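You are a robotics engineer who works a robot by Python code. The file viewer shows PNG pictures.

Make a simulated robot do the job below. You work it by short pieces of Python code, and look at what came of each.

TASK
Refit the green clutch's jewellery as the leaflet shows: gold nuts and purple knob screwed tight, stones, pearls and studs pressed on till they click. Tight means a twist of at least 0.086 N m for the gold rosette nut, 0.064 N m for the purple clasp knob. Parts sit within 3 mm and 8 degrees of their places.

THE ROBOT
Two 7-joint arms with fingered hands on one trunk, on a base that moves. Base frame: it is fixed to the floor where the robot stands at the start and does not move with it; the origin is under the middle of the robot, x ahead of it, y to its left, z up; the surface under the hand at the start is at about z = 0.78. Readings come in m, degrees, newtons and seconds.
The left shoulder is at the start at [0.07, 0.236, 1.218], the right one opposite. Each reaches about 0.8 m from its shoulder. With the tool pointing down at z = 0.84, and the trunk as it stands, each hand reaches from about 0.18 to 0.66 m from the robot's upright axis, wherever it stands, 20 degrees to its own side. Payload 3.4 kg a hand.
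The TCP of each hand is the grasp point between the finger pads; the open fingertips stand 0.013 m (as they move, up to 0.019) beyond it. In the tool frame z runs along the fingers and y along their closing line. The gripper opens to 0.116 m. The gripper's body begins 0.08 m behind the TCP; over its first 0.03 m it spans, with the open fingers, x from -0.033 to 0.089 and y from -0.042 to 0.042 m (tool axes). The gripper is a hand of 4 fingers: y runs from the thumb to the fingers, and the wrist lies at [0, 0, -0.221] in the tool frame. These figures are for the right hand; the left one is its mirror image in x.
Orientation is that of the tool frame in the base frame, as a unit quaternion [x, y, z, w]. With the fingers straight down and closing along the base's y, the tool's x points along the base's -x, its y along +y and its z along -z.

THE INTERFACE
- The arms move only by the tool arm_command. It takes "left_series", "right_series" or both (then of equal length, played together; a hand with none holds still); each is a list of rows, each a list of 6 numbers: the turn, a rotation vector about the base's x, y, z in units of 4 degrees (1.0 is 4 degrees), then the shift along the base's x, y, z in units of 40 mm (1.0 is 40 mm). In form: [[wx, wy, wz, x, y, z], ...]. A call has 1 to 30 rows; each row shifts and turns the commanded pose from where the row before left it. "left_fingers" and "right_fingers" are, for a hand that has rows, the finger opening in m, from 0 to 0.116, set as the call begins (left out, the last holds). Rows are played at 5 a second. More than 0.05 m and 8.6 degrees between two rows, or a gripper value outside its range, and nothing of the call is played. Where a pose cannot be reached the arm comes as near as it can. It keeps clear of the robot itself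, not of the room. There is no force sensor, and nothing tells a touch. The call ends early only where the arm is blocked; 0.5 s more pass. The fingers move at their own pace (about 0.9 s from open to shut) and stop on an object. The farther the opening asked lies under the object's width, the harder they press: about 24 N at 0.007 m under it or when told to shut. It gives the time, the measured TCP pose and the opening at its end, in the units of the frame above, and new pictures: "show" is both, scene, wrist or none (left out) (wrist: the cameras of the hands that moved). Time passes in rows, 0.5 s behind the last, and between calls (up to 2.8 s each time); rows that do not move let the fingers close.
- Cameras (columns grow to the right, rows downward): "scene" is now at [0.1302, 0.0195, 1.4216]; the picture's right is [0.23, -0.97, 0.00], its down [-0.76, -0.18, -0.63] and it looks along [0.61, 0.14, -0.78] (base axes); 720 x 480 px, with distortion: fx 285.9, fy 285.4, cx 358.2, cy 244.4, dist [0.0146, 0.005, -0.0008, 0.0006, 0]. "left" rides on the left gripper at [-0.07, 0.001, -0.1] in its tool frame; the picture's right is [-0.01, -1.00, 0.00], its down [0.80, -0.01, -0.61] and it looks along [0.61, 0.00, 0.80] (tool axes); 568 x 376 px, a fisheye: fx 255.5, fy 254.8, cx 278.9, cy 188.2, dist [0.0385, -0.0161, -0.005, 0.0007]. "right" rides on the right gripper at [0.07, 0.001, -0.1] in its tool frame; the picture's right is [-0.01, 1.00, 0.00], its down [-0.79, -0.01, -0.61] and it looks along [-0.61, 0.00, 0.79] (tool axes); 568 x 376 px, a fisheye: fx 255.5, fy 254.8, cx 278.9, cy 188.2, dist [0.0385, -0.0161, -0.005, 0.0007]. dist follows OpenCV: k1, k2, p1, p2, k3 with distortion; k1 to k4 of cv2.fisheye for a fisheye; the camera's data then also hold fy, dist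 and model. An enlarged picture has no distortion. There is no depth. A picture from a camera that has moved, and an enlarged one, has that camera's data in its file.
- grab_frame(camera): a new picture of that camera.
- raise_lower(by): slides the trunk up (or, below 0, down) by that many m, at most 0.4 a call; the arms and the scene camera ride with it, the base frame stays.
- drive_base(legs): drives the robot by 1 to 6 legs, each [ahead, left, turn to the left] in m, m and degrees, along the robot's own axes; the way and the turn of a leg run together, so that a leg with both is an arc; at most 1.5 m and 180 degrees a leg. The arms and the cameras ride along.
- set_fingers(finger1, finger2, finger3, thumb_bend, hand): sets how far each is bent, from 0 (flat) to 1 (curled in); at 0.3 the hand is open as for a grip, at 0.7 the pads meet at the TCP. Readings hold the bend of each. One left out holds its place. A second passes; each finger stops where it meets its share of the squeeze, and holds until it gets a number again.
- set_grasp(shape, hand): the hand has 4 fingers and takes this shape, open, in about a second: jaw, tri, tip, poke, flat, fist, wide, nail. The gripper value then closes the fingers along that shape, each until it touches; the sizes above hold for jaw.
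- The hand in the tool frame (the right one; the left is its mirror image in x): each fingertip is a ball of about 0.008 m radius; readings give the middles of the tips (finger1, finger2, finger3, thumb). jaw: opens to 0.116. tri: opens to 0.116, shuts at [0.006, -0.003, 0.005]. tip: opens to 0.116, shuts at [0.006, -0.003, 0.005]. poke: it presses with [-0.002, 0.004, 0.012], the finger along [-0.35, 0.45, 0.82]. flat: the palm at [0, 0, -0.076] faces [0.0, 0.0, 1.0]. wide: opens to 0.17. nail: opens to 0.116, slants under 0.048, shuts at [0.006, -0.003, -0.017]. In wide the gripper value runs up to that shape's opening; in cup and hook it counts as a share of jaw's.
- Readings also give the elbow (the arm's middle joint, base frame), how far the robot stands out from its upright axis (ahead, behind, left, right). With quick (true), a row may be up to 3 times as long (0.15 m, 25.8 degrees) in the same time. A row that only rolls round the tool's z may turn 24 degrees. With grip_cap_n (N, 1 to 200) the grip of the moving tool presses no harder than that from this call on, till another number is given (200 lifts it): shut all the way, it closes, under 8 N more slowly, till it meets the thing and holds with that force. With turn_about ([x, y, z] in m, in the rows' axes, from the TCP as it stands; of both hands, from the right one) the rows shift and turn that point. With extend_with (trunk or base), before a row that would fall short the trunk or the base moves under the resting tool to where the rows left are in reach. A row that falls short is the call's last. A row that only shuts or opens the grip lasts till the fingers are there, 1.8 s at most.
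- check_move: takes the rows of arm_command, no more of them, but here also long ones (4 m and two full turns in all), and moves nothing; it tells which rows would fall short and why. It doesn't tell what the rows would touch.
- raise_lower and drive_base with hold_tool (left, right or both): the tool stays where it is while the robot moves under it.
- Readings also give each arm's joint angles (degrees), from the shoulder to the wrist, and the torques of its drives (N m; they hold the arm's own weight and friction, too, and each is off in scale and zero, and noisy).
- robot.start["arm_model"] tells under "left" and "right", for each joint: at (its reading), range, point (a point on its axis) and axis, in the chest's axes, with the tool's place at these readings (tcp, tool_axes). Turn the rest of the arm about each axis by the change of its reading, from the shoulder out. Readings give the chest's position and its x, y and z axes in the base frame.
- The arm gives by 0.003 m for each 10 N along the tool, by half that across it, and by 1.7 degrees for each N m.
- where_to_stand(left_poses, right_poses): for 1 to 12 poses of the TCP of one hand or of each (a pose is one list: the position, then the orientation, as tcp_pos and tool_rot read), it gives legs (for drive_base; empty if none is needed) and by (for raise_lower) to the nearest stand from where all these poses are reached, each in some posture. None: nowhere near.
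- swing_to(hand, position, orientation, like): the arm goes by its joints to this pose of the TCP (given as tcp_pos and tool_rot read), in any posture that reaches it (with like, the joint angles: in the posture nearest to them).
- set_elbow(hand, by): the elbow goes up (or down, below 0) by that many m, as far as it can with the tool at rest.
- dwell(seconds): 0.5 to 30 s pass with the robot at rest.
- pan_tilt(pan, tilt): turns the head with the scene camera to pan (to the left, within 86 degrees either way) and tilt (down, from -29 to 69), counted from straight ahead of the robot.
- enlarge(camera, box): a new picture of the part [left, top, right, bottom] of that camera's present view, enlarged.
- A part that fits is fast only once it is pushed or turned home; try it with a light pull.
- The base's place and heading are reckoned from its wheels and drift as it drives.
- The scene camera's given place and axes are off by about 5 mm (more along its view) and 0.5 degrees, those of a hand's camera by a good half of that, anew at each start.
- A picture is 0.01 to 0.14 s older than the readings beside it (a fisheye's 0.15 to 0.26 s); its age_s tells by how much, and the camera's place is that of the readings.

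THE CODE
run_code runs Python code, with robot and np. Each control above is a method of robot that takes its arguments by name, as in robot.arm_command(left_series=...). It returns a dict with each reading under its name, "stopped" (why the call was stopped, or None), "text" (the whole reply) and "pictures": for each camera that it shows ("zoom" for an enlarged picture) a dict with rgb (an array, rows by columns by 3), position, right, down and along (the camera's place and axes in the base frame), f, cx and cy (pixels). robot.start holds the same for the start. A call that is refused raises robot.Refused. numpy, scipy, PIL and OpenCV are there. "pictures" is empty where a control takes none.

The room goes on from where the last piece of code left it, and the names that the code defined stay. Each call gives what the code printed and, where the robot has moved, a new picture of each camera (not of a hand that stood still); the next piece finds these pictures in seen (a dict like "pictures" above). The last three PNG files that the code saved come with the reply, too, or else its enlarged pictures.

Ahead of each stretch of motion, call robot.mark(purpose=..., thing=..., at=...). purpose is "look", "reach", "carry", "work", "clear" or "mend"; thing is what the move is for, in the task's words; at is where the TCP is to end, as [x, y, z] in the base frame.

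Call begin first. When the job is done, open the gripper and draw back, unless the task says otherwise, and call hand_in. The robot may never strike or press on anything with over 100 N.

Request:
begin()

```text
The code runs in /workdir/runs/start0.
time: 0.0
left_tcp_pos: [0.3695, 0.2804, 1.0623]
left_tool_rot: [0.0, 1.0, -0.001, -0.001]
left_opening: 0.1157
left_shape: jaw
left_bend: [0.3, 0.3, 0.3, 0.3]
left_fingertips: [[-0.0189, 0.0671, 0.005], [0.0198, 0.0654, 0.0051], [0.0192, -0.0662, 0.0052], [-0.0185, -0.066, 0.0054]]
left_joint angles: [48.7, 66.6, -30.9, 127.8, 89.8, -115.1, 143.1]
left_joint torques: [8.1, 4.32, 4.99, 0.67, 0.0, -0.01, 0.03]
left_elbow: [0.1801, 0.4812, 1.1559]
right_tcp_pos: [0.4958, -0.049, 1.0451]
right_tool_rot: [0.0, 1.0, -0.001, -0.001]
right_opening: 0.1158
right_shape: jaw
right_bend: [0.3, 0.3, 0.3, 0.3]
right_fingertips: [[0.0188, 0.0657, 0.0041], [-0.0186, 0.0668, 0.0051], [-0.0192, -0.0657, 0.005], [0.0184, -0.0669, 0.0047]]
right_joint angles: [77.4, 17.4, -64.7, 85.3, -104.6, 109.8, 152.7]
right_joint torques: [14.35, -0.36, 6.13, 1.6, 0.02, -0.02, -0.03]
right_elbow: [0.3344, -0.2938, 1.1741]
trunk travel left (down, up): [-0.725, 0.215]
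robot x, y, heading: [-0.0023, 0.0029, -0.1]
stands out: [0.543, 0.263, 0.558, 0.365]
chest position: [0.0031, 0.001, 1.2184]
chest axes: [[1.0, 0.0, -0.0027], [0.0, 1.0, -0.001], [0.0027, 0.001, 1.0]]
head pan, tilt: [13.4, 50.9]
at 0 s; pictures: scene, right, left
```

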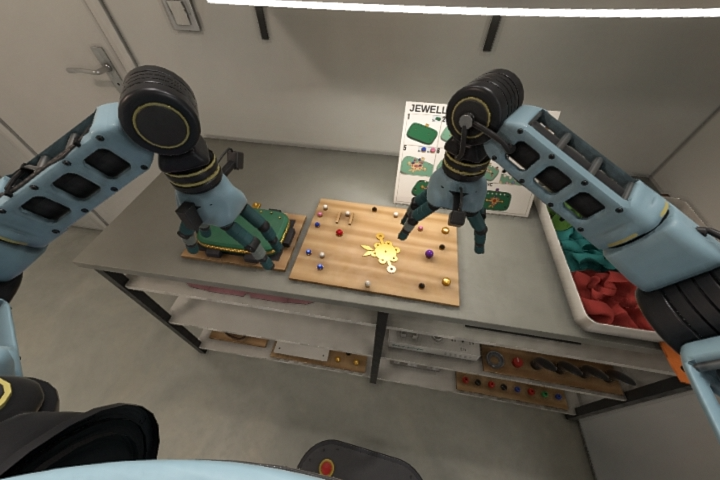

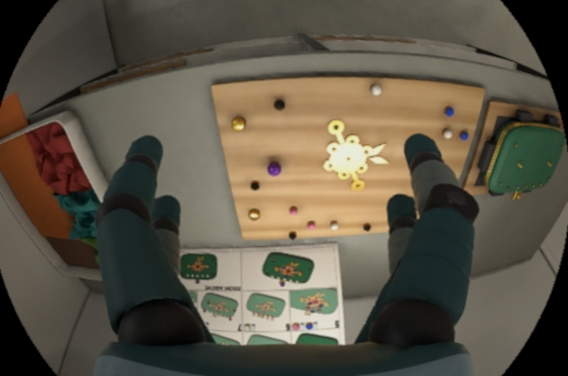

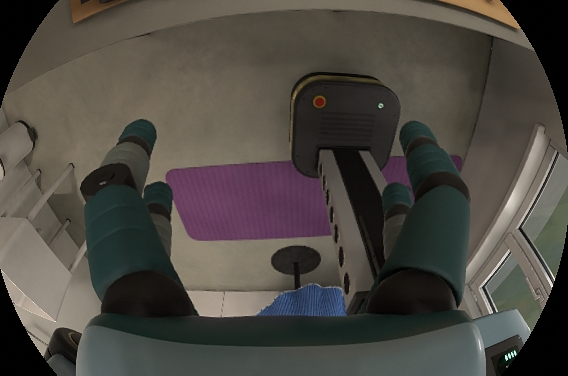

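```python
from PIL import Image
import os
print(robot.start.keys())
print(robot.start['arm_model'])
def save(p,name):
    Image.fromarray(p['rgb']).save(name)
r=robot.enlarge(camera='scene',box=[385,90,565,225]);save(r['pictures']['zoom'],'a.png');print({k:v for k,v in r['pictures']['zoom'].items() if k!='rgb'}, r['pictures']['zoom']['rgb'].shape)
r=robot.enlarge(camera='scene',box=[285,185,475,315]);save(r['pictures']['zoom'],'b.png')
r=robot.enlarge(camera='scene',box=[175,185,310,280]);save(r['pictures']['zoom'],'c.png')
print(r['text'])
```

```text
dict_keys(['stopped', 'text', 'time', 'left_tcp_pos', 'left_tool_rot', 'left_opening', 'left_shape', 'left_bend', 'left_fingertips', 'left_joint angles', 'left_joint torques', 'left_elbow', 'right_tcp_pos', 'right_tool_rot', 'right_opening', 'right_shape', 'right_bend', 'right_fingertips', 'right_joint angles', 'right_joint torques', 'right_elbow', 'trunk travel left (down, up)', 'robot x, y, heading', 'stands out', 'chest position', 'chest axes', 'head pan, tilt', 'pictures', 'arm_model'])
{'left': {'at': [48.72, 66.61, -30.91, 127.84, 89.78, -115.05, 143.05], 'range': [[-66.0, 170.0], [-23.0, 147.0], [-147.0, 147.0], [2.0, 144.0], [-164.0, 164.0], [-115.0, 115.0], [-172.0, 172.0]], 'point': [[0.0667, 0.168, 0.0004], [0.0667, 0.2349, 0.0005], [0.0912, 0.3102, -0.0208], [0.1748, 0.4801, -0.061], [0.2505, 0.427, -0.0197], [0.3625, 0.2774, 0.068], [0.3627, 0.2775, 0.013]], 'axis': [[0.0, -1.0, -0.001], [0.6577, -0.0007, 0.7533], [-0.2991, -0.9181, 0.2602], [0.2554, -0.3398, -0.9052], [-0.5426, 0.7245, -0.425], [-0.7992, -0.6011, -0.0042], [-0.0044, -0.0011, 1.0]], 'slides': [False, False, False, False, False, False, False], 'tcp': [0.3635, 0.2777, -0.1534], 'tool_axes': [[-1.0, 0.0001, -0.0044], [0.0001, 1.0, 0.0011], [0.0044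, 0.0011, -1.0]]}, 'right': {'at': [77.44, 17.42, -64.7, 85.35, -104.62, 109.85, 152.65], 'range': [[-66.0, 170.0], [-23.0, 147.0], [-147.0, 147.0], [2.0, 144.0], [-164.0, 164.0], [-115.0, 115.0], [-172.0, 172.0]], 'point': [[0.0667, -0.1704, 0.0001], [0.0667, -0.2373, 0.0], [0.1431, -0.2618, -0.0168], [0.3318, -0.2944, -0.0458], [0.3994, -0.2238, -0.0192], [0.4882, -0.0514, 0.0514], [0.4885, -0.0514, -0.0036]], 'axis': [[0.0, -1.0, -0.001], [-0.2148, 0.001, -0.9767], [0.9319, -0.2991, -0.2052], [0.0693, -0.4086, 0.9101], [0.4305, 0.8352, 0.3423], [-0.8883, 0.4593, -0.0036], [0.0045, 0.001, -1.0]], 'slides': [False, False, False, False, False, False, False], 'tcp': [0.4892, -0.0512, -0.17], 'tool_axes': [[-1.0, -0.0001, -0.0045], [-0.0001, 1.0, 0.001], [0.0045, 0.001, -1.0]]}}
{'position': array([0.1302, 0.0195, 1.4216]), 'right': array([ 2.310e-01, -9.729e-01,  3.000e-04]), 'down': array([-0.7566, -0.1799, -0.6287]), 'along': array([ 0.6117,  0.145 , -0.7777]), 'f': 1024.3, 'cx': -54.3, 'cy': 550.7, 'age_s': 0.024} (482, 720, 3)
5.07 times; it has an f, cx and cy of its own
at 0 s; pictures: a.png, b.png, c.png
```

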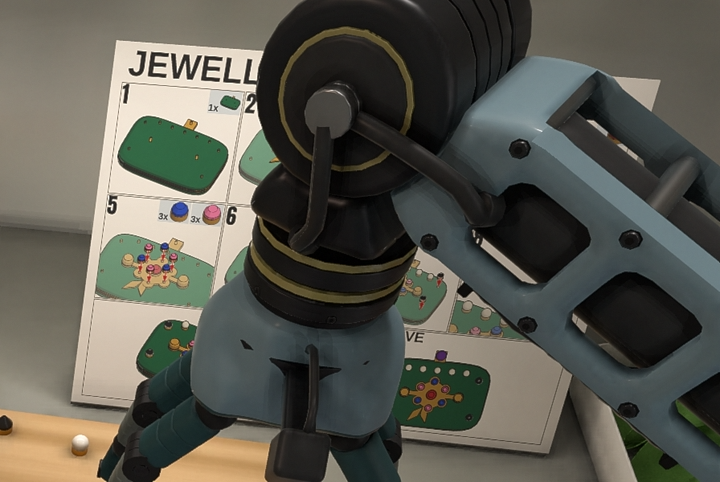

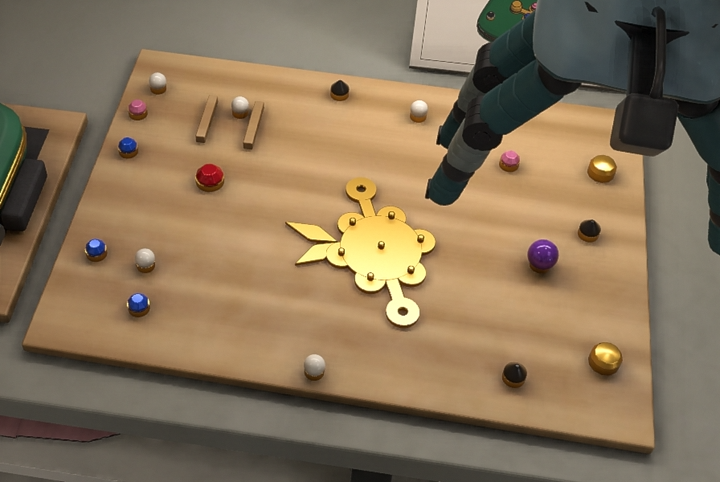

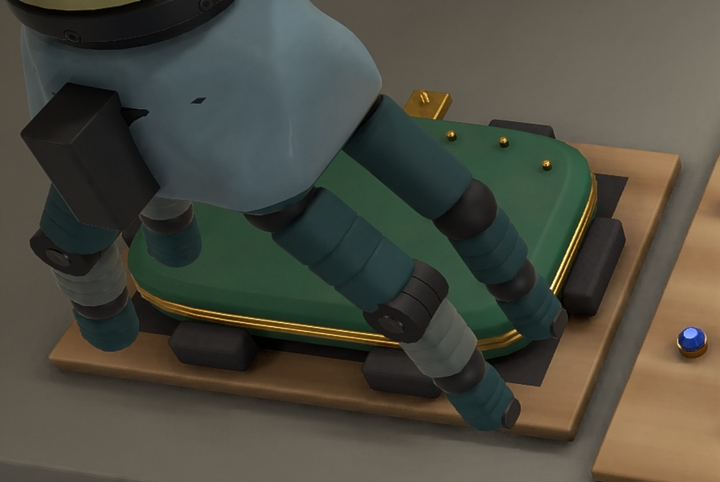

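```python
r=robot.enlarge(camera='right',box=[170,235,350,355]);Image.fromarray(r['pictures']['zoom']['rgb'][::-1,::-1]).save('a.png')
r=robot.enlarge(camera='right',box=[450,95,568,215]);save(r['pictures']['zoom'],'b.png')
r=robot.enlarge(camera='right',box=[205,70,490,250]);save(r['pictures']['zoom'],'c.png')
print({k:v for k,v in r['pictures']['zoom'].items() if k!='rgb'})
for c in robot.start['pictures']: print(c,{k:v for k,v in robot.start['pictures'][c].items() if k!='rgb'})
```

```text
{'position': array([ 0.4258, -0.0466,  1.1453]), 'right': array([ 0.0081,  1.    , -0.0016]), 'down': array([ 0.795 , -0.0055,  0.6065]), 'along': array([ 0.6065, -0.0062, -0.7951]), 'f': 381.5, 'cx': 121.3, 'cy': 348.5, 'age_s': 0.193}
scene {'position': array([0.1302, 0.0195, 1.4216]), 'right': array([ 2.310e-01, -9.729e-01,  3.000e-04]), 'down': array([-0.7566, -0.1799, -0.6287]), 'along': array([ 0.6117,  0.145 , -0.7777]), 'f': 285.9, 'cx': 358.2, 'cy': 244.4, 'fy': 285.4, 'dist': array([ 0.0146,  0.005 , -0.0008,  0.0006,  0.    ]), 'model': 'radial', 'age_s': 0.024}
right {'position': array([ 0.4258, -0.0466,  1.1453]), 'right': array([ 0.0081,  1.    , -0.0016]), 'down': array([ 0.795 , -0.0055,  0.6065]), 'along': array([ 0.6065, -0.0062, -0.7951]), 'f': 255.5, 'cx': 278.9, 'cy': 188.2, 'fy': 254.8, 'dist': array([ 0.0385, -0.0161, -0.005 ,  0.0007]), 'model': 'fisheye', 'age_s': 0.193}
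left {'position': array([0.4389, 0.2802, 1.1629]), 'right': array([ 9.5e-03, -1.0e+00,  8.0e-04]), 'down': array([-0.794 , -0.007 ,  0.6079]), 'along': array([-0.6079, -0.0064, -0.7941]), 'f': 255.5, 'cx': 278.9, 'cy': 188.2, 'fy': 254.8, 'dist': array([ 0.0385, -0.0161, -0.005 ,  0.0007]), 'model': 'fisheye', 'age_s': 0.198}
at 0 s; pictures: a.png, b.png, c.png
```

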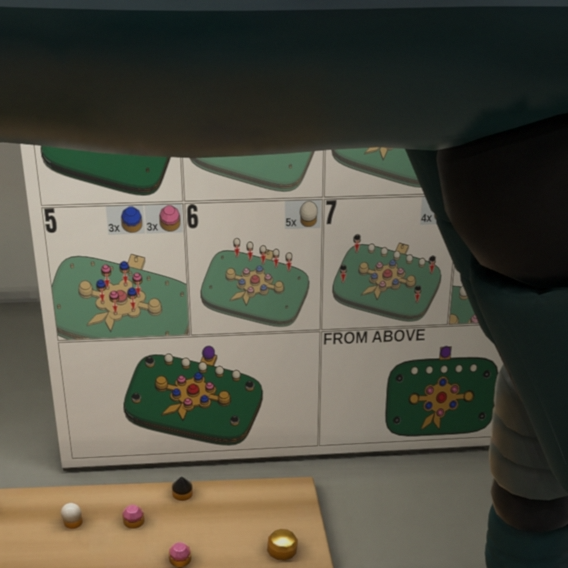

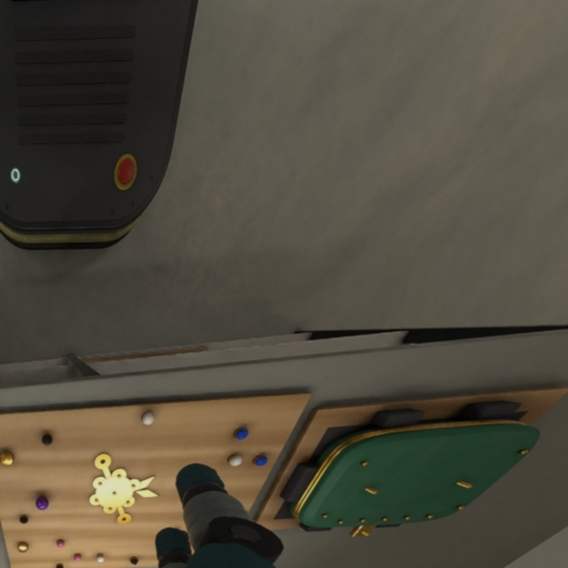

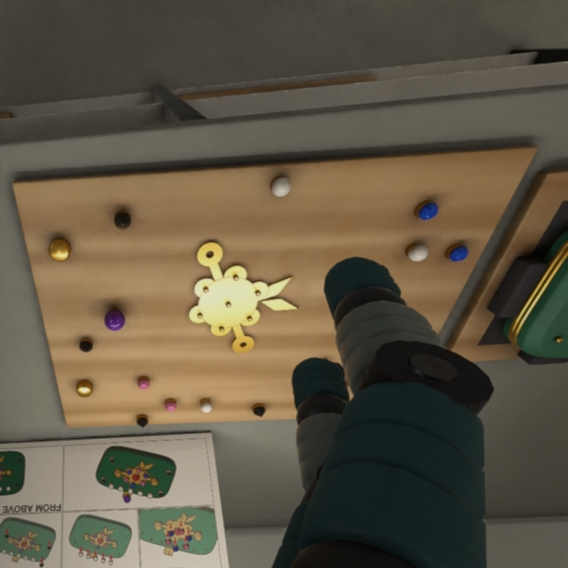

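```python
import cv2
from scipy.spatial.transform import Rotation as Rot
np.set_printoptions(precision=4,suppress=True,linewidth=160)
def ray(p,uv):
    u,v=uv
    if 'dist' in p and p.get('model') in('radial','fisheye'):
        K=np.array([[p['f'],0,p['cx']],[0,p['fy'],p['cy']],[0,0,1.]])
        pt=np.array([[[u,v]]],float)
        if p['model']=='fisheye': x,y=cv2.fisheye.undistortPoints(pt,K,np.array(p['dist'],float))[0,0]
        else: x,y=cv2.undistortPoints(pt,K,np.array(p['dist'],float))[0,0]
    else:
        x=(u-p['cx'])/p['f'];y=(v-p['cy'])/p.get('fy',p['f'])
    d=x*np.array(p['right'])+y*np.array(p['down'])+np.array(p['along'])
    return np.array(p['position']),d/np.linalg.norm(d)
def onz(p,uv,z):
    o,d=ray(p,uv);return o+d*(z-o[2])/d[2]
def tri(rays):
    A=np.zeros((3,3));b=np.zeros(3)
    for o,d in rays:
        M=np.eye(3)-np.outer(d,d);A+=M;b+=M@o
    X=np.linalg.solve(A,b)
    return X,[float(np.linalg.norm(np.cross(X-o,d))) for o,d in rays]
def proj(p,X):
    X=np.atleast_2d(X)-np.array(p['position'])
    c=np.stack([X@np.array(p['right']),X@np.array(p['down']),X@np.array(p['along'])],1)
    if 'dist' in p and p.get('model') in('radial','fisheye'):
        K=np.array([[p['f'],0,p['cx']],[0,p['fy'],p['cy']],[0,0,1.]])
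        if p['model']=='fisheye': uv=cv2.fisheye.projectPoints(c[None],np.zeros(3),np.zeros(3),K,np.array(p['dist'],float))[0][0]
        else: uv=cv2.projectPoints(c,np.zeros(3),np.zeros(3),K,np.array(p['dist'],float))[0][:,0]
        return uv
    return np.stack([c[:,0]/c[:,2]*p['f']+p['cx'],c[:,1]/c[:,2]*p.get('fy',p['f'])+p['cy']],1)
S0=robot.enlarge(camera='scene',box=[285,185,475,315])['pictures']['zoom']
R0=robot.enlarge(camera='right',box=[205,70,490,250])['pictures']['zoom']
for n,a,b in [('blueA',(138,303),(428,210)),('pearl',(145,259),(417,252)),('blueB',(95,248),(458,253)),('pearl front',(314,366),(281,186)),('black',(514,373),(123,219)),('gold',(605,357),(59,249)),('purple',(543,255),(115,319)),('gold2',(602,167),(85,388)),('ros c',(381,245),(228,303)),('corner',(653,449),(13,183)),('corner2',(24,346),(536,147)),('eye1',(402,311),(210,255)),('eye2',(361,188),(243,344))]:
    print(n,*tri([ray(S0,a),ray(R0,b)]))
S=robot.start['pictures']['scene']
for uv in [(182,256),(284,270),(305,216),(250,225),(394,203),(528,216),(406,101),(75,262),(590,343)]:
    print(uv,onz(S,uv,0.78))
```

```text
blueA [0.5309 0.2208 0.7976] [0.006772021071261354, 0.006772021071261504]
pearl [0.5684 0.227  0.8003] [0.0071554970859855176, 0.007155497085985521]
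blueB [0.5696 0.266  0.8005] [0.007145899928879056, 0.007145899928878805]
pearl front [0.5138 0.0893 0.7866] [0.006165361608724601, 0.006165361608724516]
black [ 0.5543 -0.0502  0.7589] [0.003871426542322096, 0.0038714265423221064]
gold [ 0.5957 -0.1198  0.738 ] [0.001374851134263721, 0.0013748511342637482]
purple [ 0.6779 -0.0621  0.7487] [0.00632338753994718, 0.0063233875399472195]
gold2 [ 0.7393 -0.0966  0.8009] [0.007890245773311384, 0.007890245773311488]
ros c [0.63   0.0614 0.7886] [0.007022161581916068, 0.00702216158191613]
corner [ 0.525  -0.1567  0.7407] [6.045682720257758e-05, 6.045682720257011e-05]
corner2 [0.4821 0.2897 0.7911] [0.007235451739769369, 0.007235451739769344]
eye1 [0.5835 0.0378 0.7731] [0.006844952047961508, 0.006844952047961479]
eye2 [0.6756 0.0845 0.7986] [0.007685722389665066, 0.007685722389665067]
(182, 256) [0.4809 0.6058 0.78  ]
(284, 270) [0.5024 0.3127 0.78  ]
(305, 216) [0.7078 0.3279 0.78  ]
(250, 225) [0.6326 0.4774 0.78  ]
(394, 203) [0.8313 0.0656 0.78  ]
(528, 216) [ 0.8677 -0.349   0.78  ]
(406, 101) [1.5529 0.1209 0.78  ]
(75, 262) [0.3975 0.8696 0.78  ]
(590, 343) [ 0.4782 -0.4291  0.78  ]
at 0 s; pictures: 008_zoom.png, 009_zoom.png
```

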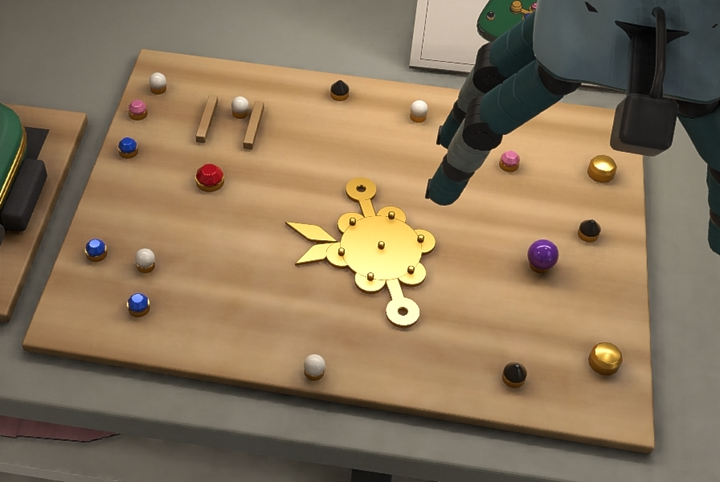

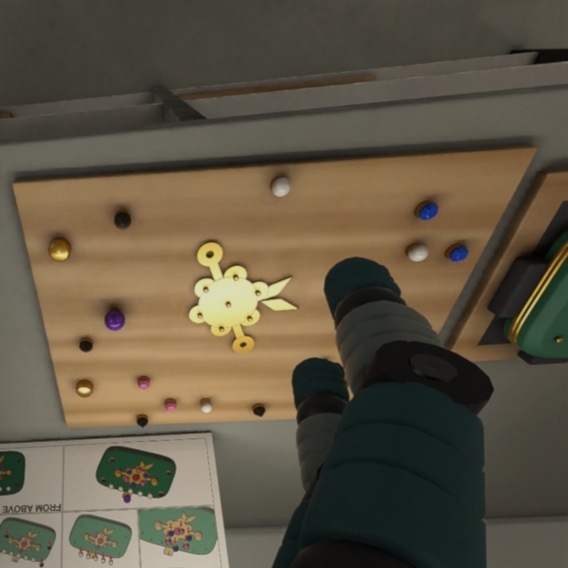

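```python
L=robot.start['pictures']['left'];R=robot.start['pictures']['right']
print('button',tri([ray(S,(326,467)),ray(L,(319,101))]))
for uv in [(300,75),(340,74),(385,80),(398,110),(392,165),(293,160),(295,100)]: print('base',uv,onz(L,uv,0.2),onz(L,uv,0.0))
for uv in [(75,262),(200,281),(380,308),(560,335),(660,345)]: print('edge',uv,onz(S,uv,0.77))
for uv in [(373,383),(203,352),(573,415)]: print('foot',uv,onz(S,uv,0.0))
for uv in [(205,137),(400,155)]: print('back',uv,onz(S,uv,0.77))
for uv in [(330,440),(360,442),(400,458),(300,465)]: print('basefront',uv,onz(S,uv,0.2))
for h in ('left','right'):
    m=robot.start['arm_model'][h];P=np.array(m['point']);print(np.linalg.norm(P[3]-P[1]),np.linalg.norm(P[5]-P[3]),np.linalg.norm(np.array(m['tcp'])-P[5]))
r=robot.enlarge(camera='scene',box=[180,280,600,480]);save(r['pictures']['zoom'],'a.png')
r=robot.enlarge(camera='scene',box=[0,0,360,300]);save(r['pictures']['zoom'],'b.png')
```

```text
button (array([0.1336, 0.1259, 0.2142]), [0.00412729453883886, 0.004127294538838842])
base (300, 75) [0.2331 0.1991 0.2   ] [0.1903 0.1823 0.    ]
base (340, 74) [0.245  0.0483 0.2   ] [0.2047 0.0001 0.    ]
base (385, 80) [ 0.2384 -0.1364  0.2   ] [ 0.1967 -0.2229  0.    ]
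base (398, 110) [ 0.1174 -0.2196  0.2   ] [ 0.0507 -0.3235  0.    ]
base (392, 165) [-0.1555 -0.2589  0.2   ] [-0.279  -0.3708  0.    ]
base (293, 160) [-0.1412  0.212   0.2   ] [-0.2617  0.1978  0.    ]
base (295, 100) [0.1328 0.2143 0.2   ] [0.0692 0.2006 0.    ]
edge (75, 262) [0.4017 0.8828 0.77  ]
edge (200, 281) [0.4244 0.5192 0.77  ]
edge (380, 308) [0.4573 0.0414 0.77  ]
edge (560, 335) [ 0.4876 -0.3752  0.77  ]
edge (660, 345) [ 0.5159 -0.5825  0.77  ]
foot (373, 383) [0.468  0.0297 0.    ]
foot (203, 352) [ 0.4151  0.8648 -0.    ]
foot (573, 415) [ 0.5477 -0.8219  0.    ]
back (205, 137) [1.0554 0.8954 0.77  ]
back (400, 155) [1.1186 0.0861 0.77  ]
basefront (330, 440) [0.2049 0.1391 0.2   ]
basefront (360, 442) [0.2236 0.0351 0.2   ]
basefront (400, 458) [ 0.2122 -0.1073  0.2   ]
basefront (300, 465) [0.1161 0.2171 0.2   ]
0.27493799300933297 0.30489273523650906 0.22140246159426505
0.2750201083557346 0.304889816163151 0.22140234867769584
at 0 s; pictures: a.png, b.png
```

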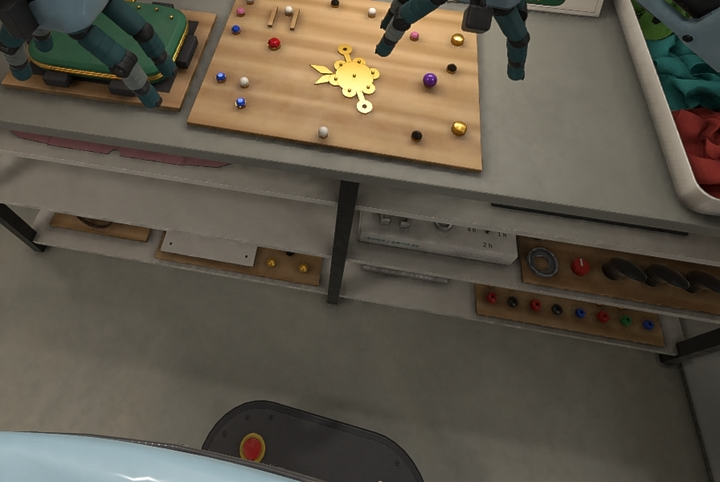

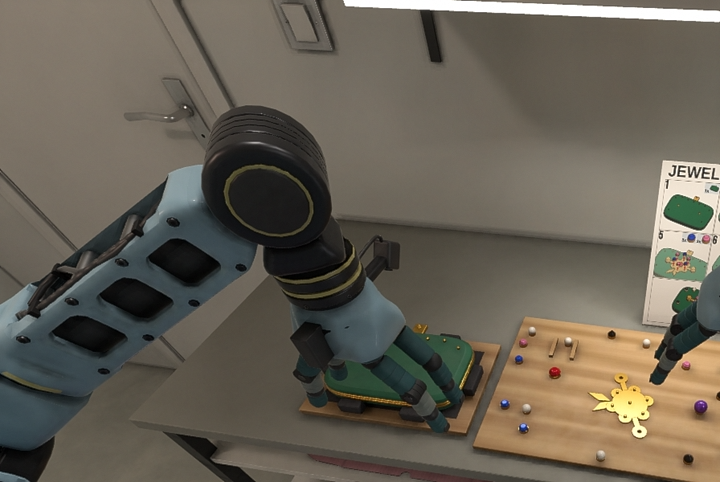

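```python
from scipy.optimize import least_squares
AM=robot.start['arm_model']
def fk(h,q):
    m=AM[h];Rm=np.eye(3);t=np.zeros(3);pts=[]
    for i in range(7):
        p=np.array(m['point'][i]);a=np.array(m['axis'][i]);a=a/np.linalg.norm(a)
        pts.append(Rm@p+t)
        Ri=Rot.from_rotvec(a*np.radians(q[i]-m['at'][i])).as_matrix()
        t=t+Rm@(p-Ri@p);Rm=Rm@Ri
    return Rm@np.array(m['tcp'])+t,Rm@np.array(m['tool_axes']).T,pts
def Rdown(yaw):
    return Rot.from_euler('z',yaw,degrees=True).as_matrix()@np.diag([-1.,1,-1])
def ik(h,pos,Rt,q0,w=1e-4):
    rg=np.array(AM[h]['range'])
    def f(q):
        p,Rm,_=fk(h,q)
        return np.r_[(p-pos)*10,Rot.from_matrix(Rm@Rt.T).as_rotvec(),(q-q0)*w]
    s=least_squares(f,np.clip(q0,rg[:,0]+1.1,rg[:,1]-1.1),bounds=(rg[:,0]+1,rg[:,1]-1))
    return s.x,np.linalg.norm(s.fun[:6])
pts={'nutfar':(602,167),'nutnear':(605,357),'pearlfl':(157,82),'pearlnear':(314,366),'blackfar':(340,90),'blue':(138,303),'ros':(381,245)}
W={k:onz(S0,v,0.80) for k,v in pts.items()}
W['blackfr']=np.array([0.76,-0.02,0.8]);W['cl_fl']=np.array([0.63,0.53,0.85]);W['cl_nl']=np.array([0.53,0.52,0.85]);W['cl_c']=np.array([0.58,0.44,0.85]);W['knob']=np.array([0.68,0.44,0.85])
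for k in W:print(k,W[k])
q00=np.array(AM['right']['at'])
for (bx,by,hd,cz) in [(0.085,0.30,40,1.218),(0.085,0.30,40,1.15),(0.10,0.34,25,1.18)]:
    print(bx,by,hd,cz)
    Rb=Rot.from_euler('z',hd,degrees=True).as_matrix()
    for k,X in W.items():
        pc=Rb.T@(X-np.array([bx,by,cz]))
        q,e=ik('right',pc,Rb.T@Rdown(30),q00)
        print(' ',k,np.round(q),round(e,3))
for uv in [(210,1),(460,8),(719,12)]:
    o,d=ray(S,uv);print('lamp',[o+d*(x-o[0])/d[0] for x in (0.7,0.85,1.0)])
for uv in [(265,40),(488,50)]:
    o,d=ray(S,uv);print('bracket',o+d*(1.1-o[0])/d[0])
for uv in [(20,160),(70,170),(40,260),(296,260),(170,200)]: print('room',onz(L,uv,0.0))
```

```text
nutfar [ 0.7299 -0.0986  0.8   ]
nutnear [ 0.5535 -0.1084  0.8   ]
pearlfl [0.7408 0.2707 0.8   ]
pearlnear [0.5006 0.0834 0.8   ]
blackfar [0.7671 0.1187 0.8   ]
blue [0.5223 0.2158 0.8   ]
ros [0.6134 0.0571 0.8   ]
blackfr [ 0.76 -0.02  0.8 ]
cl_fl [0.63 0.53 0.85]
cl_nl [0.53 0.52 0.85]
cl_c [0.58 0.44 0.85]
knob [0.68 0.44 0.85]
0.085 0.3 40 1.218
  nutfar [ 41.  88. -90.  49. -55.  54.  50.] 0.0
  nutnear [  77.  126. -124.   97.  -87.   46.   68.] 0.0
  pearlfl [  50.   60.  -68.   70. -104.   72.  109.] 0.0
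  pearlnear [  50.  112. -106.  129. -119.   41.  129.] 0.0
  blackfar [ 46.  74. -71.  64. -90.  64.  88.] 0.0
  blue [  49.   89.  -92.  127. -120.   58.  147.] 0.0
  ros [  57.  104. -102.  106.  -95.   46.  103.] 0.0
  blackfr [ 41.  82. -77.  53. -71.  58.  65.] 0.0
  cl_fl [  63.   24.  -71.   62. -114.   85.  135.] 0.0
  cl_nl [  58.   30.  -73.   88. -117.   89.  154.] 0.0
  cl_c [  55.   46.  -71.   96. -114.   86.  147.] 0.0
  knob [  60.   40.  -69.   71. -112.   84.  128.] 0.0
0.085 0.3 40 1.15
  nutfar [  67.   98. -101.   60.  -69.   63.   57.] 0.0
  nutnear [  80.  136. -112.  105.  -90.   61.   67.] 0.0
  pearlfl [  56.   66.  -67.   79. -102.   79.  111.] 0.0
  pearlnear [  60.  126. -103.  138. -108.   53.  117.] 0.0
  blackfar [ 55.  82. -74.  73. -89.  71.  91.] 0.0
  blue [  58.   97.  -89.  136. -110.   66.  143.] 0.0
  ros [ 68. 114. -99. 114. -94.  59. 100.] 0.0
  blackfr [ 59.  91. -87.  63. -76.  66.  69.] 0.0
  cl_fl [  68.   27.  -69.   69. -112.   93.  138.] 0.0
  cl_nl [  63.   31.  -69.   93. -113.   97.  156.] 0.0
  cl_c [  60.   48.  -67.  101. -109.   94.  149.] 0.0
  knob [  65.   43.  -66.   77. -109.   92.  130.] 0.0
0.1 0.34 25 1.18
  nutfar [ 47.  73. -63.  45. -88.  72.  54.] 0.0
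  nutnear [  69.  112. -106.   98.  -86.   54.   69.] 0.0
  pearlfl [  60.   43.  -69.   64. -109.   81.  104.] 0.0
  pearlnear [  56.  104.  -95.  130. -111.   56.  117.] 0.0
  blackfar [  56.   57.  -65.   58. -103.   77.   84.] 0.0
  blue [  52.   78.  -83.  126. -115.   71.  137.] 0.0
  ros [ 57.  92. -87. 105. -97.  61.  99.] 0.0
  blackfr [ 52.  65. -62.  47. -96.  74.  64.] 0.0
  cl_fl [  69.    8.  -74.   55. -114.   88.  130.] 0.0
  cl_nl [  64.   15.  -76.   84. -116.   93.  150.] 0.0
  cl_c [  62.   31.  -73.   92. -114.   92.  142.] 0.0
  knob [  67.   23.  -72.   64. -112.   89.  123.] 0.0
lamp [array([0.7   , 0.4194, 1.294 ]), array([0.85  , 0.5247, 1.2604]), array([1.    , 0.63  , 1.2268])]
lamp [array([ 0.7   , -0.0018,  1.306 ]), array([ 0.85  , -0.0074,  1.2755]), array([ 1.    , -0.013 ,  1.2451])]
lamp [array([ 0.7   , -0.3215,  1.3086]), array([ 0.85  , -0.4113,  1.2788]), array([ 1.   , -0.501,  1.249])]
bracket [1.1    0.5496 1.1206]
bracket [ 1.1   -0.115  1.14 ]
room [-0.1928  2.2828  0.    ]
room [-0.3074  1.6952  0.    ]
room [-1.5817  3.1707  0.    ]
room [-1.1346  0.1353  0.    ]
room [-0.5513  0.956   0.    ]
at 0 s; pictures: none, as the robot has not moved
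```

```python
robot.mark(purpose='reach',thing='gold rosette',at=[0.496,-0.049,1.045])
r=robot.drive_base(legs=[[0.085,0.317,0],[0,0,30]],hold_tool='right')
print(r['text'])
r=robot.pan_tilt(pan=-46,tilt=51)
print(r['text'])
```

```text
time: 11.5
left_tcp_pos: [0.263, 0.7357, 1.0617]
left_tool_rot: [-0.263, 0.965, 0.0, 0.0]
left_opening: 0.1157
left_shape: jaw
left_bend: [0.3, 0.3, 0.3, 0.3]
left_fingertips: [[-0.0189, 0.0671, 0.005], [0.0198, 0.0654, 0.0051], [0.0192, -0.0662, 0.0052], [-0.0185, -0.066, 0.0054]]
left_joint angles: [48.9, 66.2, -31.1, 127.4, 89.6, -115.2, 142.9]
left_joint torques: [8.5, 3.9, 5.05, 0.5, 0.01, -0.03, 0.02]
left_elbow: [-0.0013, 0.8138, 1.1579]
right_tcp_pos: [0.4972, -0.0508, 1.0463]
right_tool_rot: [-0.006, 1.0, 0.002, -0.002]
right_opening: 0.1158
right_shape: jaw
right_bend: [0.3, 0.3, 0.3, 0.3]
right_fingertips: [[0.0188, 0.0657, 0.0041], [-0.0186, 0.0668, 0.0051], [-0.0192, -0.0657, 0.005], [0.0184, -0.0669, 0.0047]]
right_joint angles: [66.7, 143.9, -72.5, 128.4, -73.0, 81.0, 106.0]
right_joint torques: [-3.17, 4.28, 5.42, -1.92, 0.09, 0.03, -0.08]
right_elbow: [0.2016, -0.111, 1.3088]
trunk travel left (down, up): [-0.724, 0.216]
robot x, y, heading: [0.0883, 0.3087, 30.5]
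stands out: [0.464, 0.263, 0.556, 0.596]
chest position: [0.0878, 0.3101, 1.2172]
chest axes: [[0.8612, 0.5083, -0.0008], [-0.5083, 0.8612, 0.0003], [0.0009, 0.0001, 1.0]]
head pan, tilt: [13.4, 50.9]
time: 13.2
left_tcp_pos: [0.2632, 0.7357, 1.0617]
left_tool_rot: [-0.263, 0.965, -0.001, 0.0]
left_opening: 0.1157
left_shape: jaw
left_bend: [0.3, 0.3, 0.3, 0.3]
left_fingertips: [[-0.0189, 0.0671, 0.005], [0.0198, 0.0654, 0.0051], [0.0192, -0.0662, 0.0052], [-0.0185, -0.066, 0.0054]]
left_joint angles: [48.9, 66.2, -31.1, 127.4, 89.6, -115.2, 142.9]
left_joint torques: [8.34, 4.09, 4.97, 0.61, -0.01, -0.02, 0.02]
left_elbow: [-0.0022, 0.8118, 1.1567]
right_tcp_pos: [0.4972, -0.0509, 1.0462]
right_tool_rot: [-0.006, 1.0, 0.002, -0.003]
right_opening: 0.1158
right_shape: jaw
right_bend: [0.3, 0.3, 0.3, 0.3]
right_fingertips: [[0.0188, 0.0657, 0.0041], [-0.0186, 0.0668, 0.0051], [-0.0192, -0.0657, 0.005], [0.0184, -0.0669, 0.0047]]
right_joint angles: [66.6, 143.9, -72.5, 128.4, -73.0, 81.0, 106.0]
right_joint torques: [-2.28, 3.75, 5.42, -1.31, 0.04, -0.03, -0.1]
right_elbow: [0.2016, -0.111, 1.3088]
trunk travel left (down, up): [-0.724, 0.216]
robot x, y, heading: [0.0883, 0.3087, 30.4]
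stands out: [0.465, 0.263, 0.555, 0.596]
chest position: [0.0878, 0.3101, 1.2172]
chest axes: [[0.8613, 0.5081, -0.0008], [-0.5081, 0.8613, 0.0004], [0.0009, 0.0001, 1.0]]
head pan, tilt: [-46.0, 50.9]
at 13 s; pictures: scene, right, left
```

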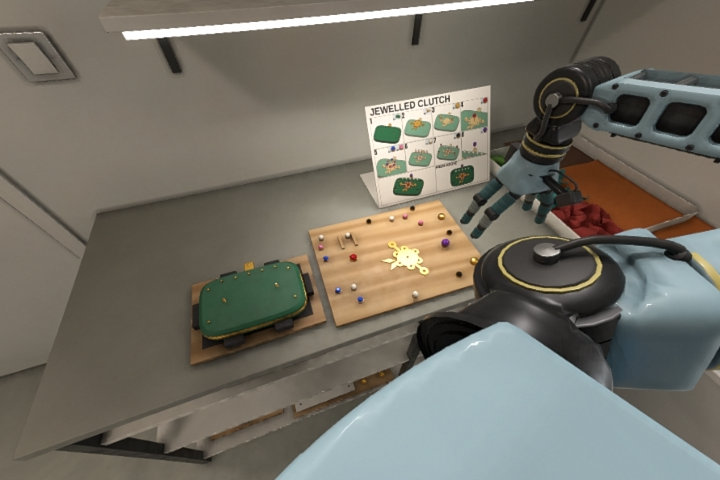

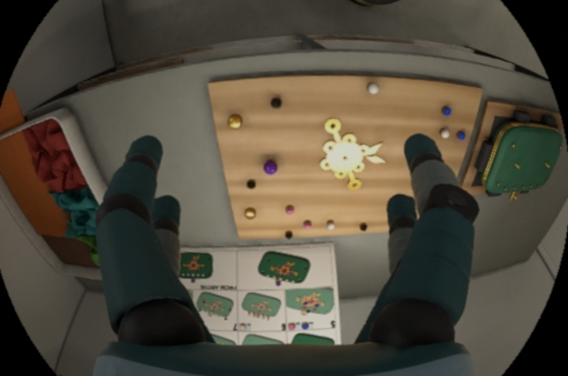

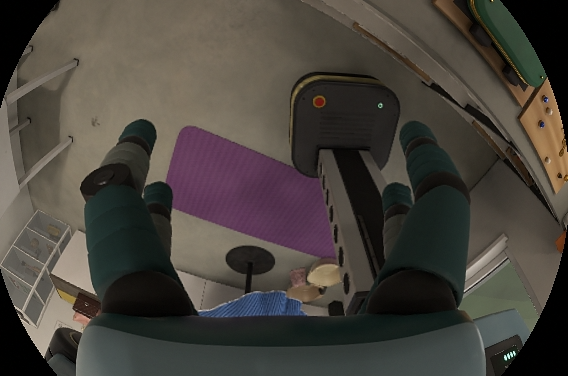

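```python
def zoom(cam,box,name=None):
    p=robot.enlarge(camera=cam,box=[int(round(b)) for b in box])['pictures']['zoom']
    if name: save(p,name)
    return p
def up(p,name,s=2):
    im=Image.fromarray(p['rgb']);im.resize((im.width*s,im.height*s),Image.LANCZOS).save(name)
LF=zoom('scene',[355,80,505,212]);up(LF,'a.png')
LF1=zoom('scene',[400,90,495,150]);up(LF1,'b.png')
LF2=zoom('scene',[385,140,495,205]);up(LF2,'c.png')
```

```text
at 13 s; pictures: a.png, b.png, c.png
```

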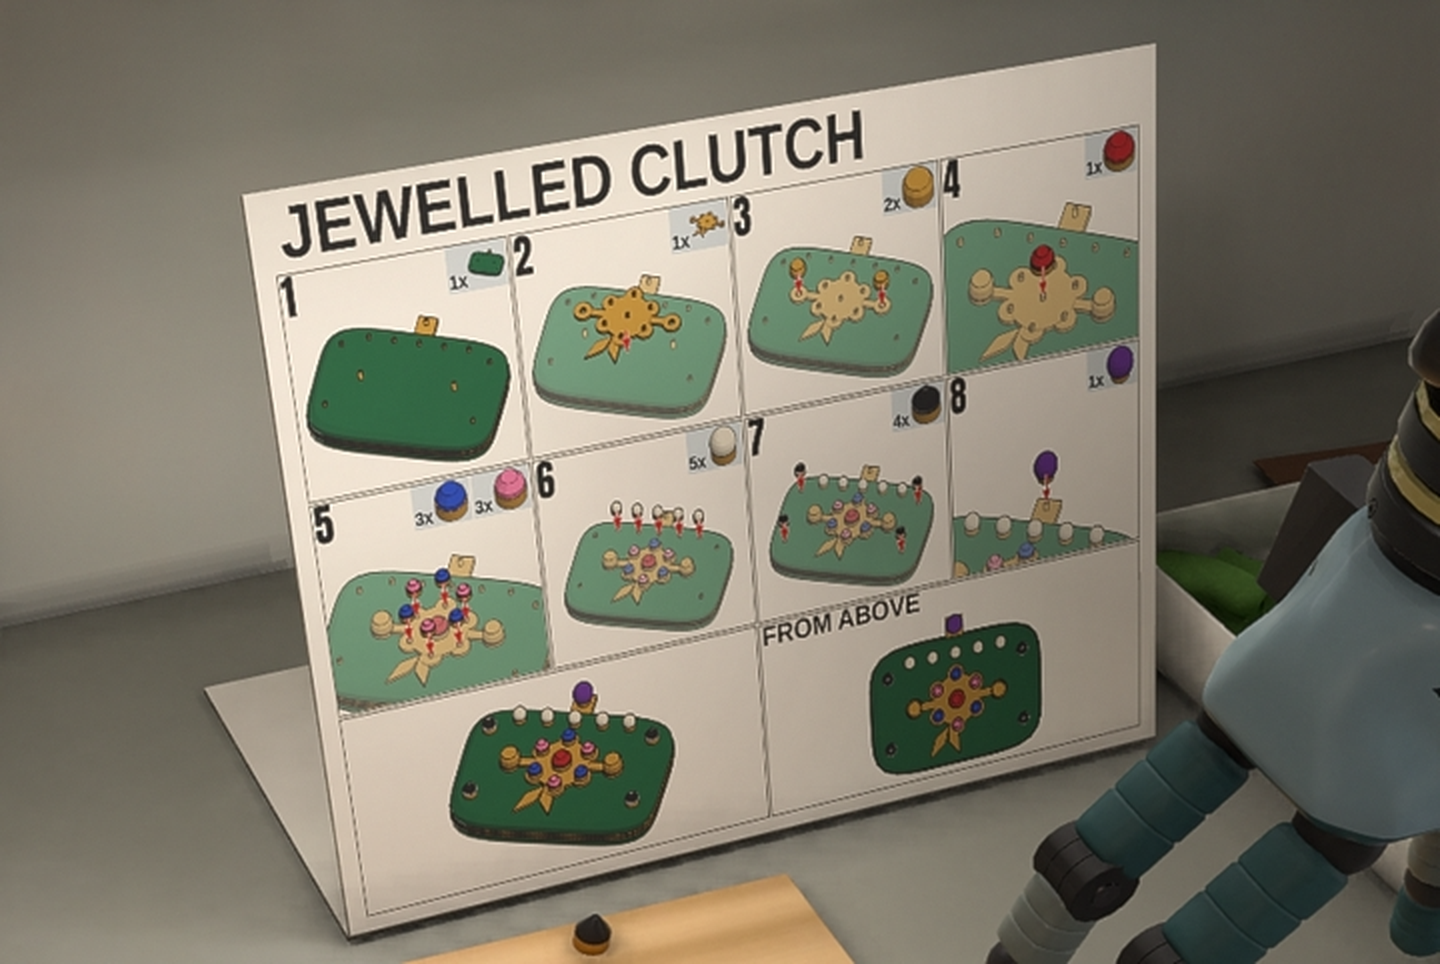

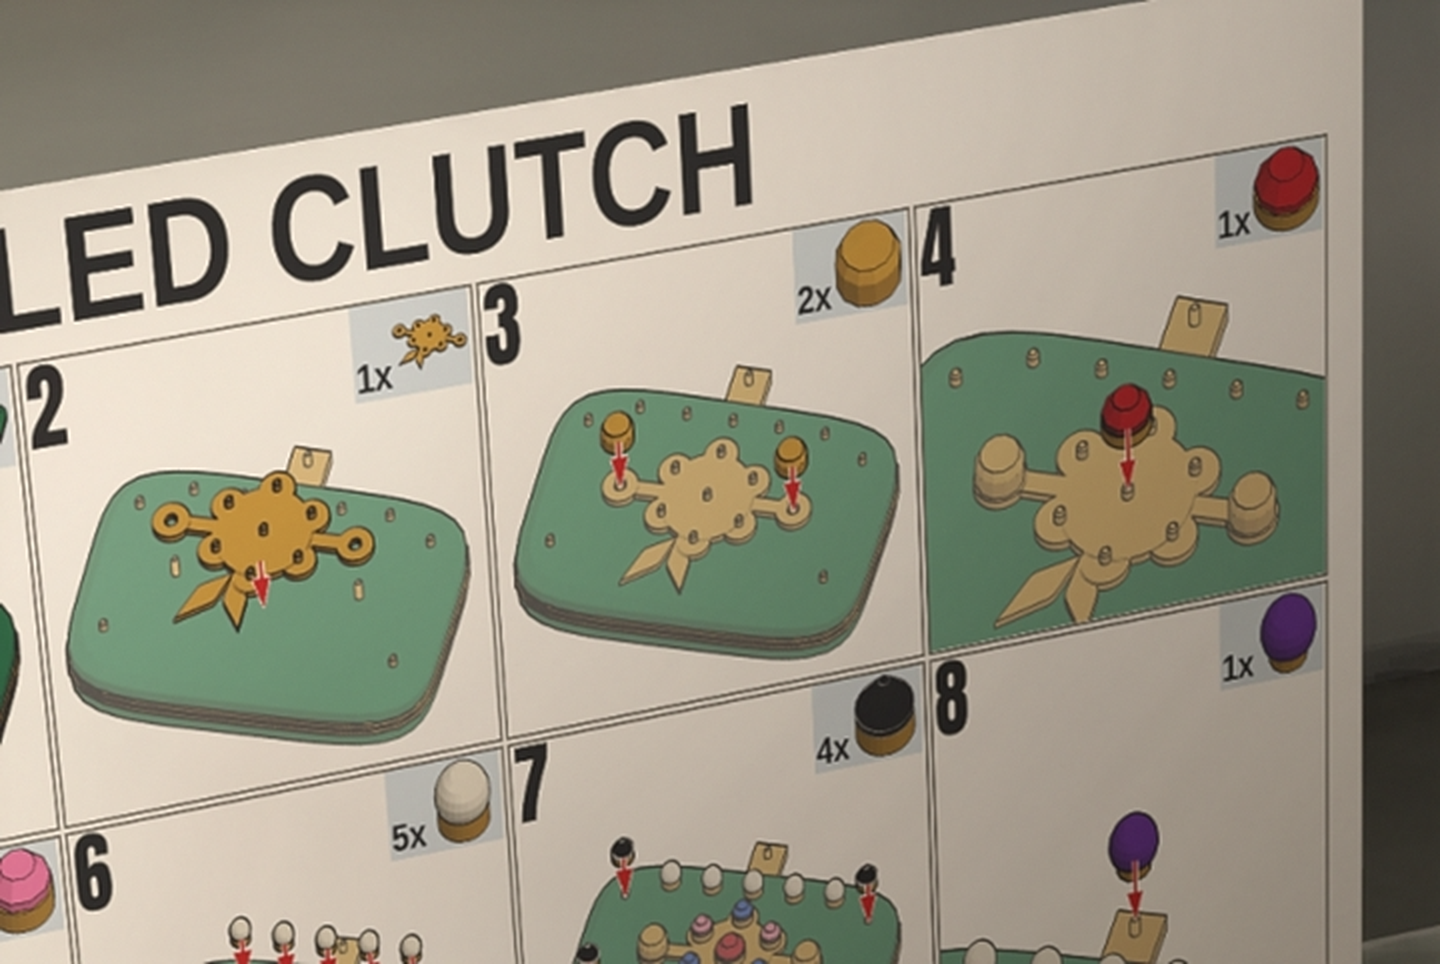

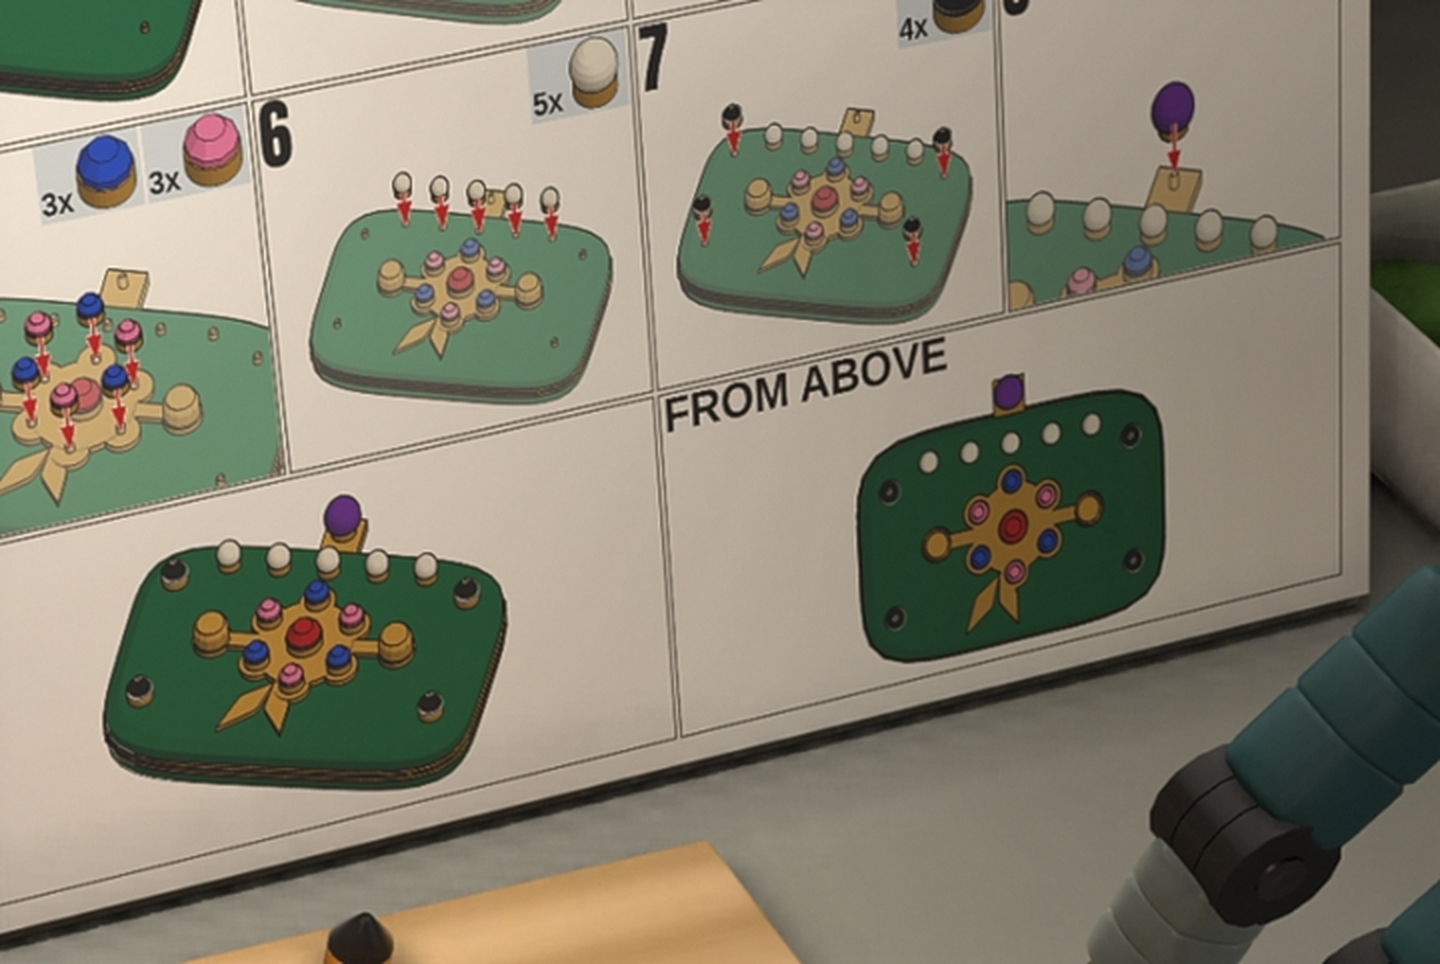

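```python
C1=zoom('scene',[185,250,335,365]);up(C1,'a.png')
B1=zoom('scene',[300,195,490,330]);up(B1,'b.png')
B2=zoom('scene',[350,215,470,295]);up(B2,'c.png')
for p in (C1,B1,B2):print({k:v for k,v in p.items() if k!='rgb'},p['rgb'].shape)
```

```text
{'position': array([0.2068, 0.3132, 1.4213]), 'right': array([-0.2673, -0.9636,  0.0004]), 'down': array([-0.7486,  0.2074, -0.6297]), 'along': array([ 0.6067, -0.1686, -0.7768]), 'f': 1199.3, 'cx': 770.0, 'cy': -23.7, 'age_s': 0.037} (482, 720, 3)
{'position': array([0.2068, 0.3132, 1.4213]), 'right': array([-0.2673, -0.9636,  0.0004]), 'down': array([-0.7486,  0.2074, -0.6297]), 'along': array([ 0.6067, -0.1686, -0.7768]), 'f': 1020.7, 'cx': 229.5, 'cy': 176.3, 'age_s': 0.037} (482, 720, 3)
{'position': array([0.2068, 0.3132, 1.4213]), 'right': array([-0.2673, -0.9636,  0.0004]), 'down': array([-0.7486,  0.2074, -0.6297]), 'along': array([ 0.6067, -0.1686, -0.7768]), 'f': 1719.6, 'cx': 49.4, 'cy': 177.1, 'age_s': 0.037} (482, 720, 3)
at 13 s; pictures: a.png, b.png, c.png
```

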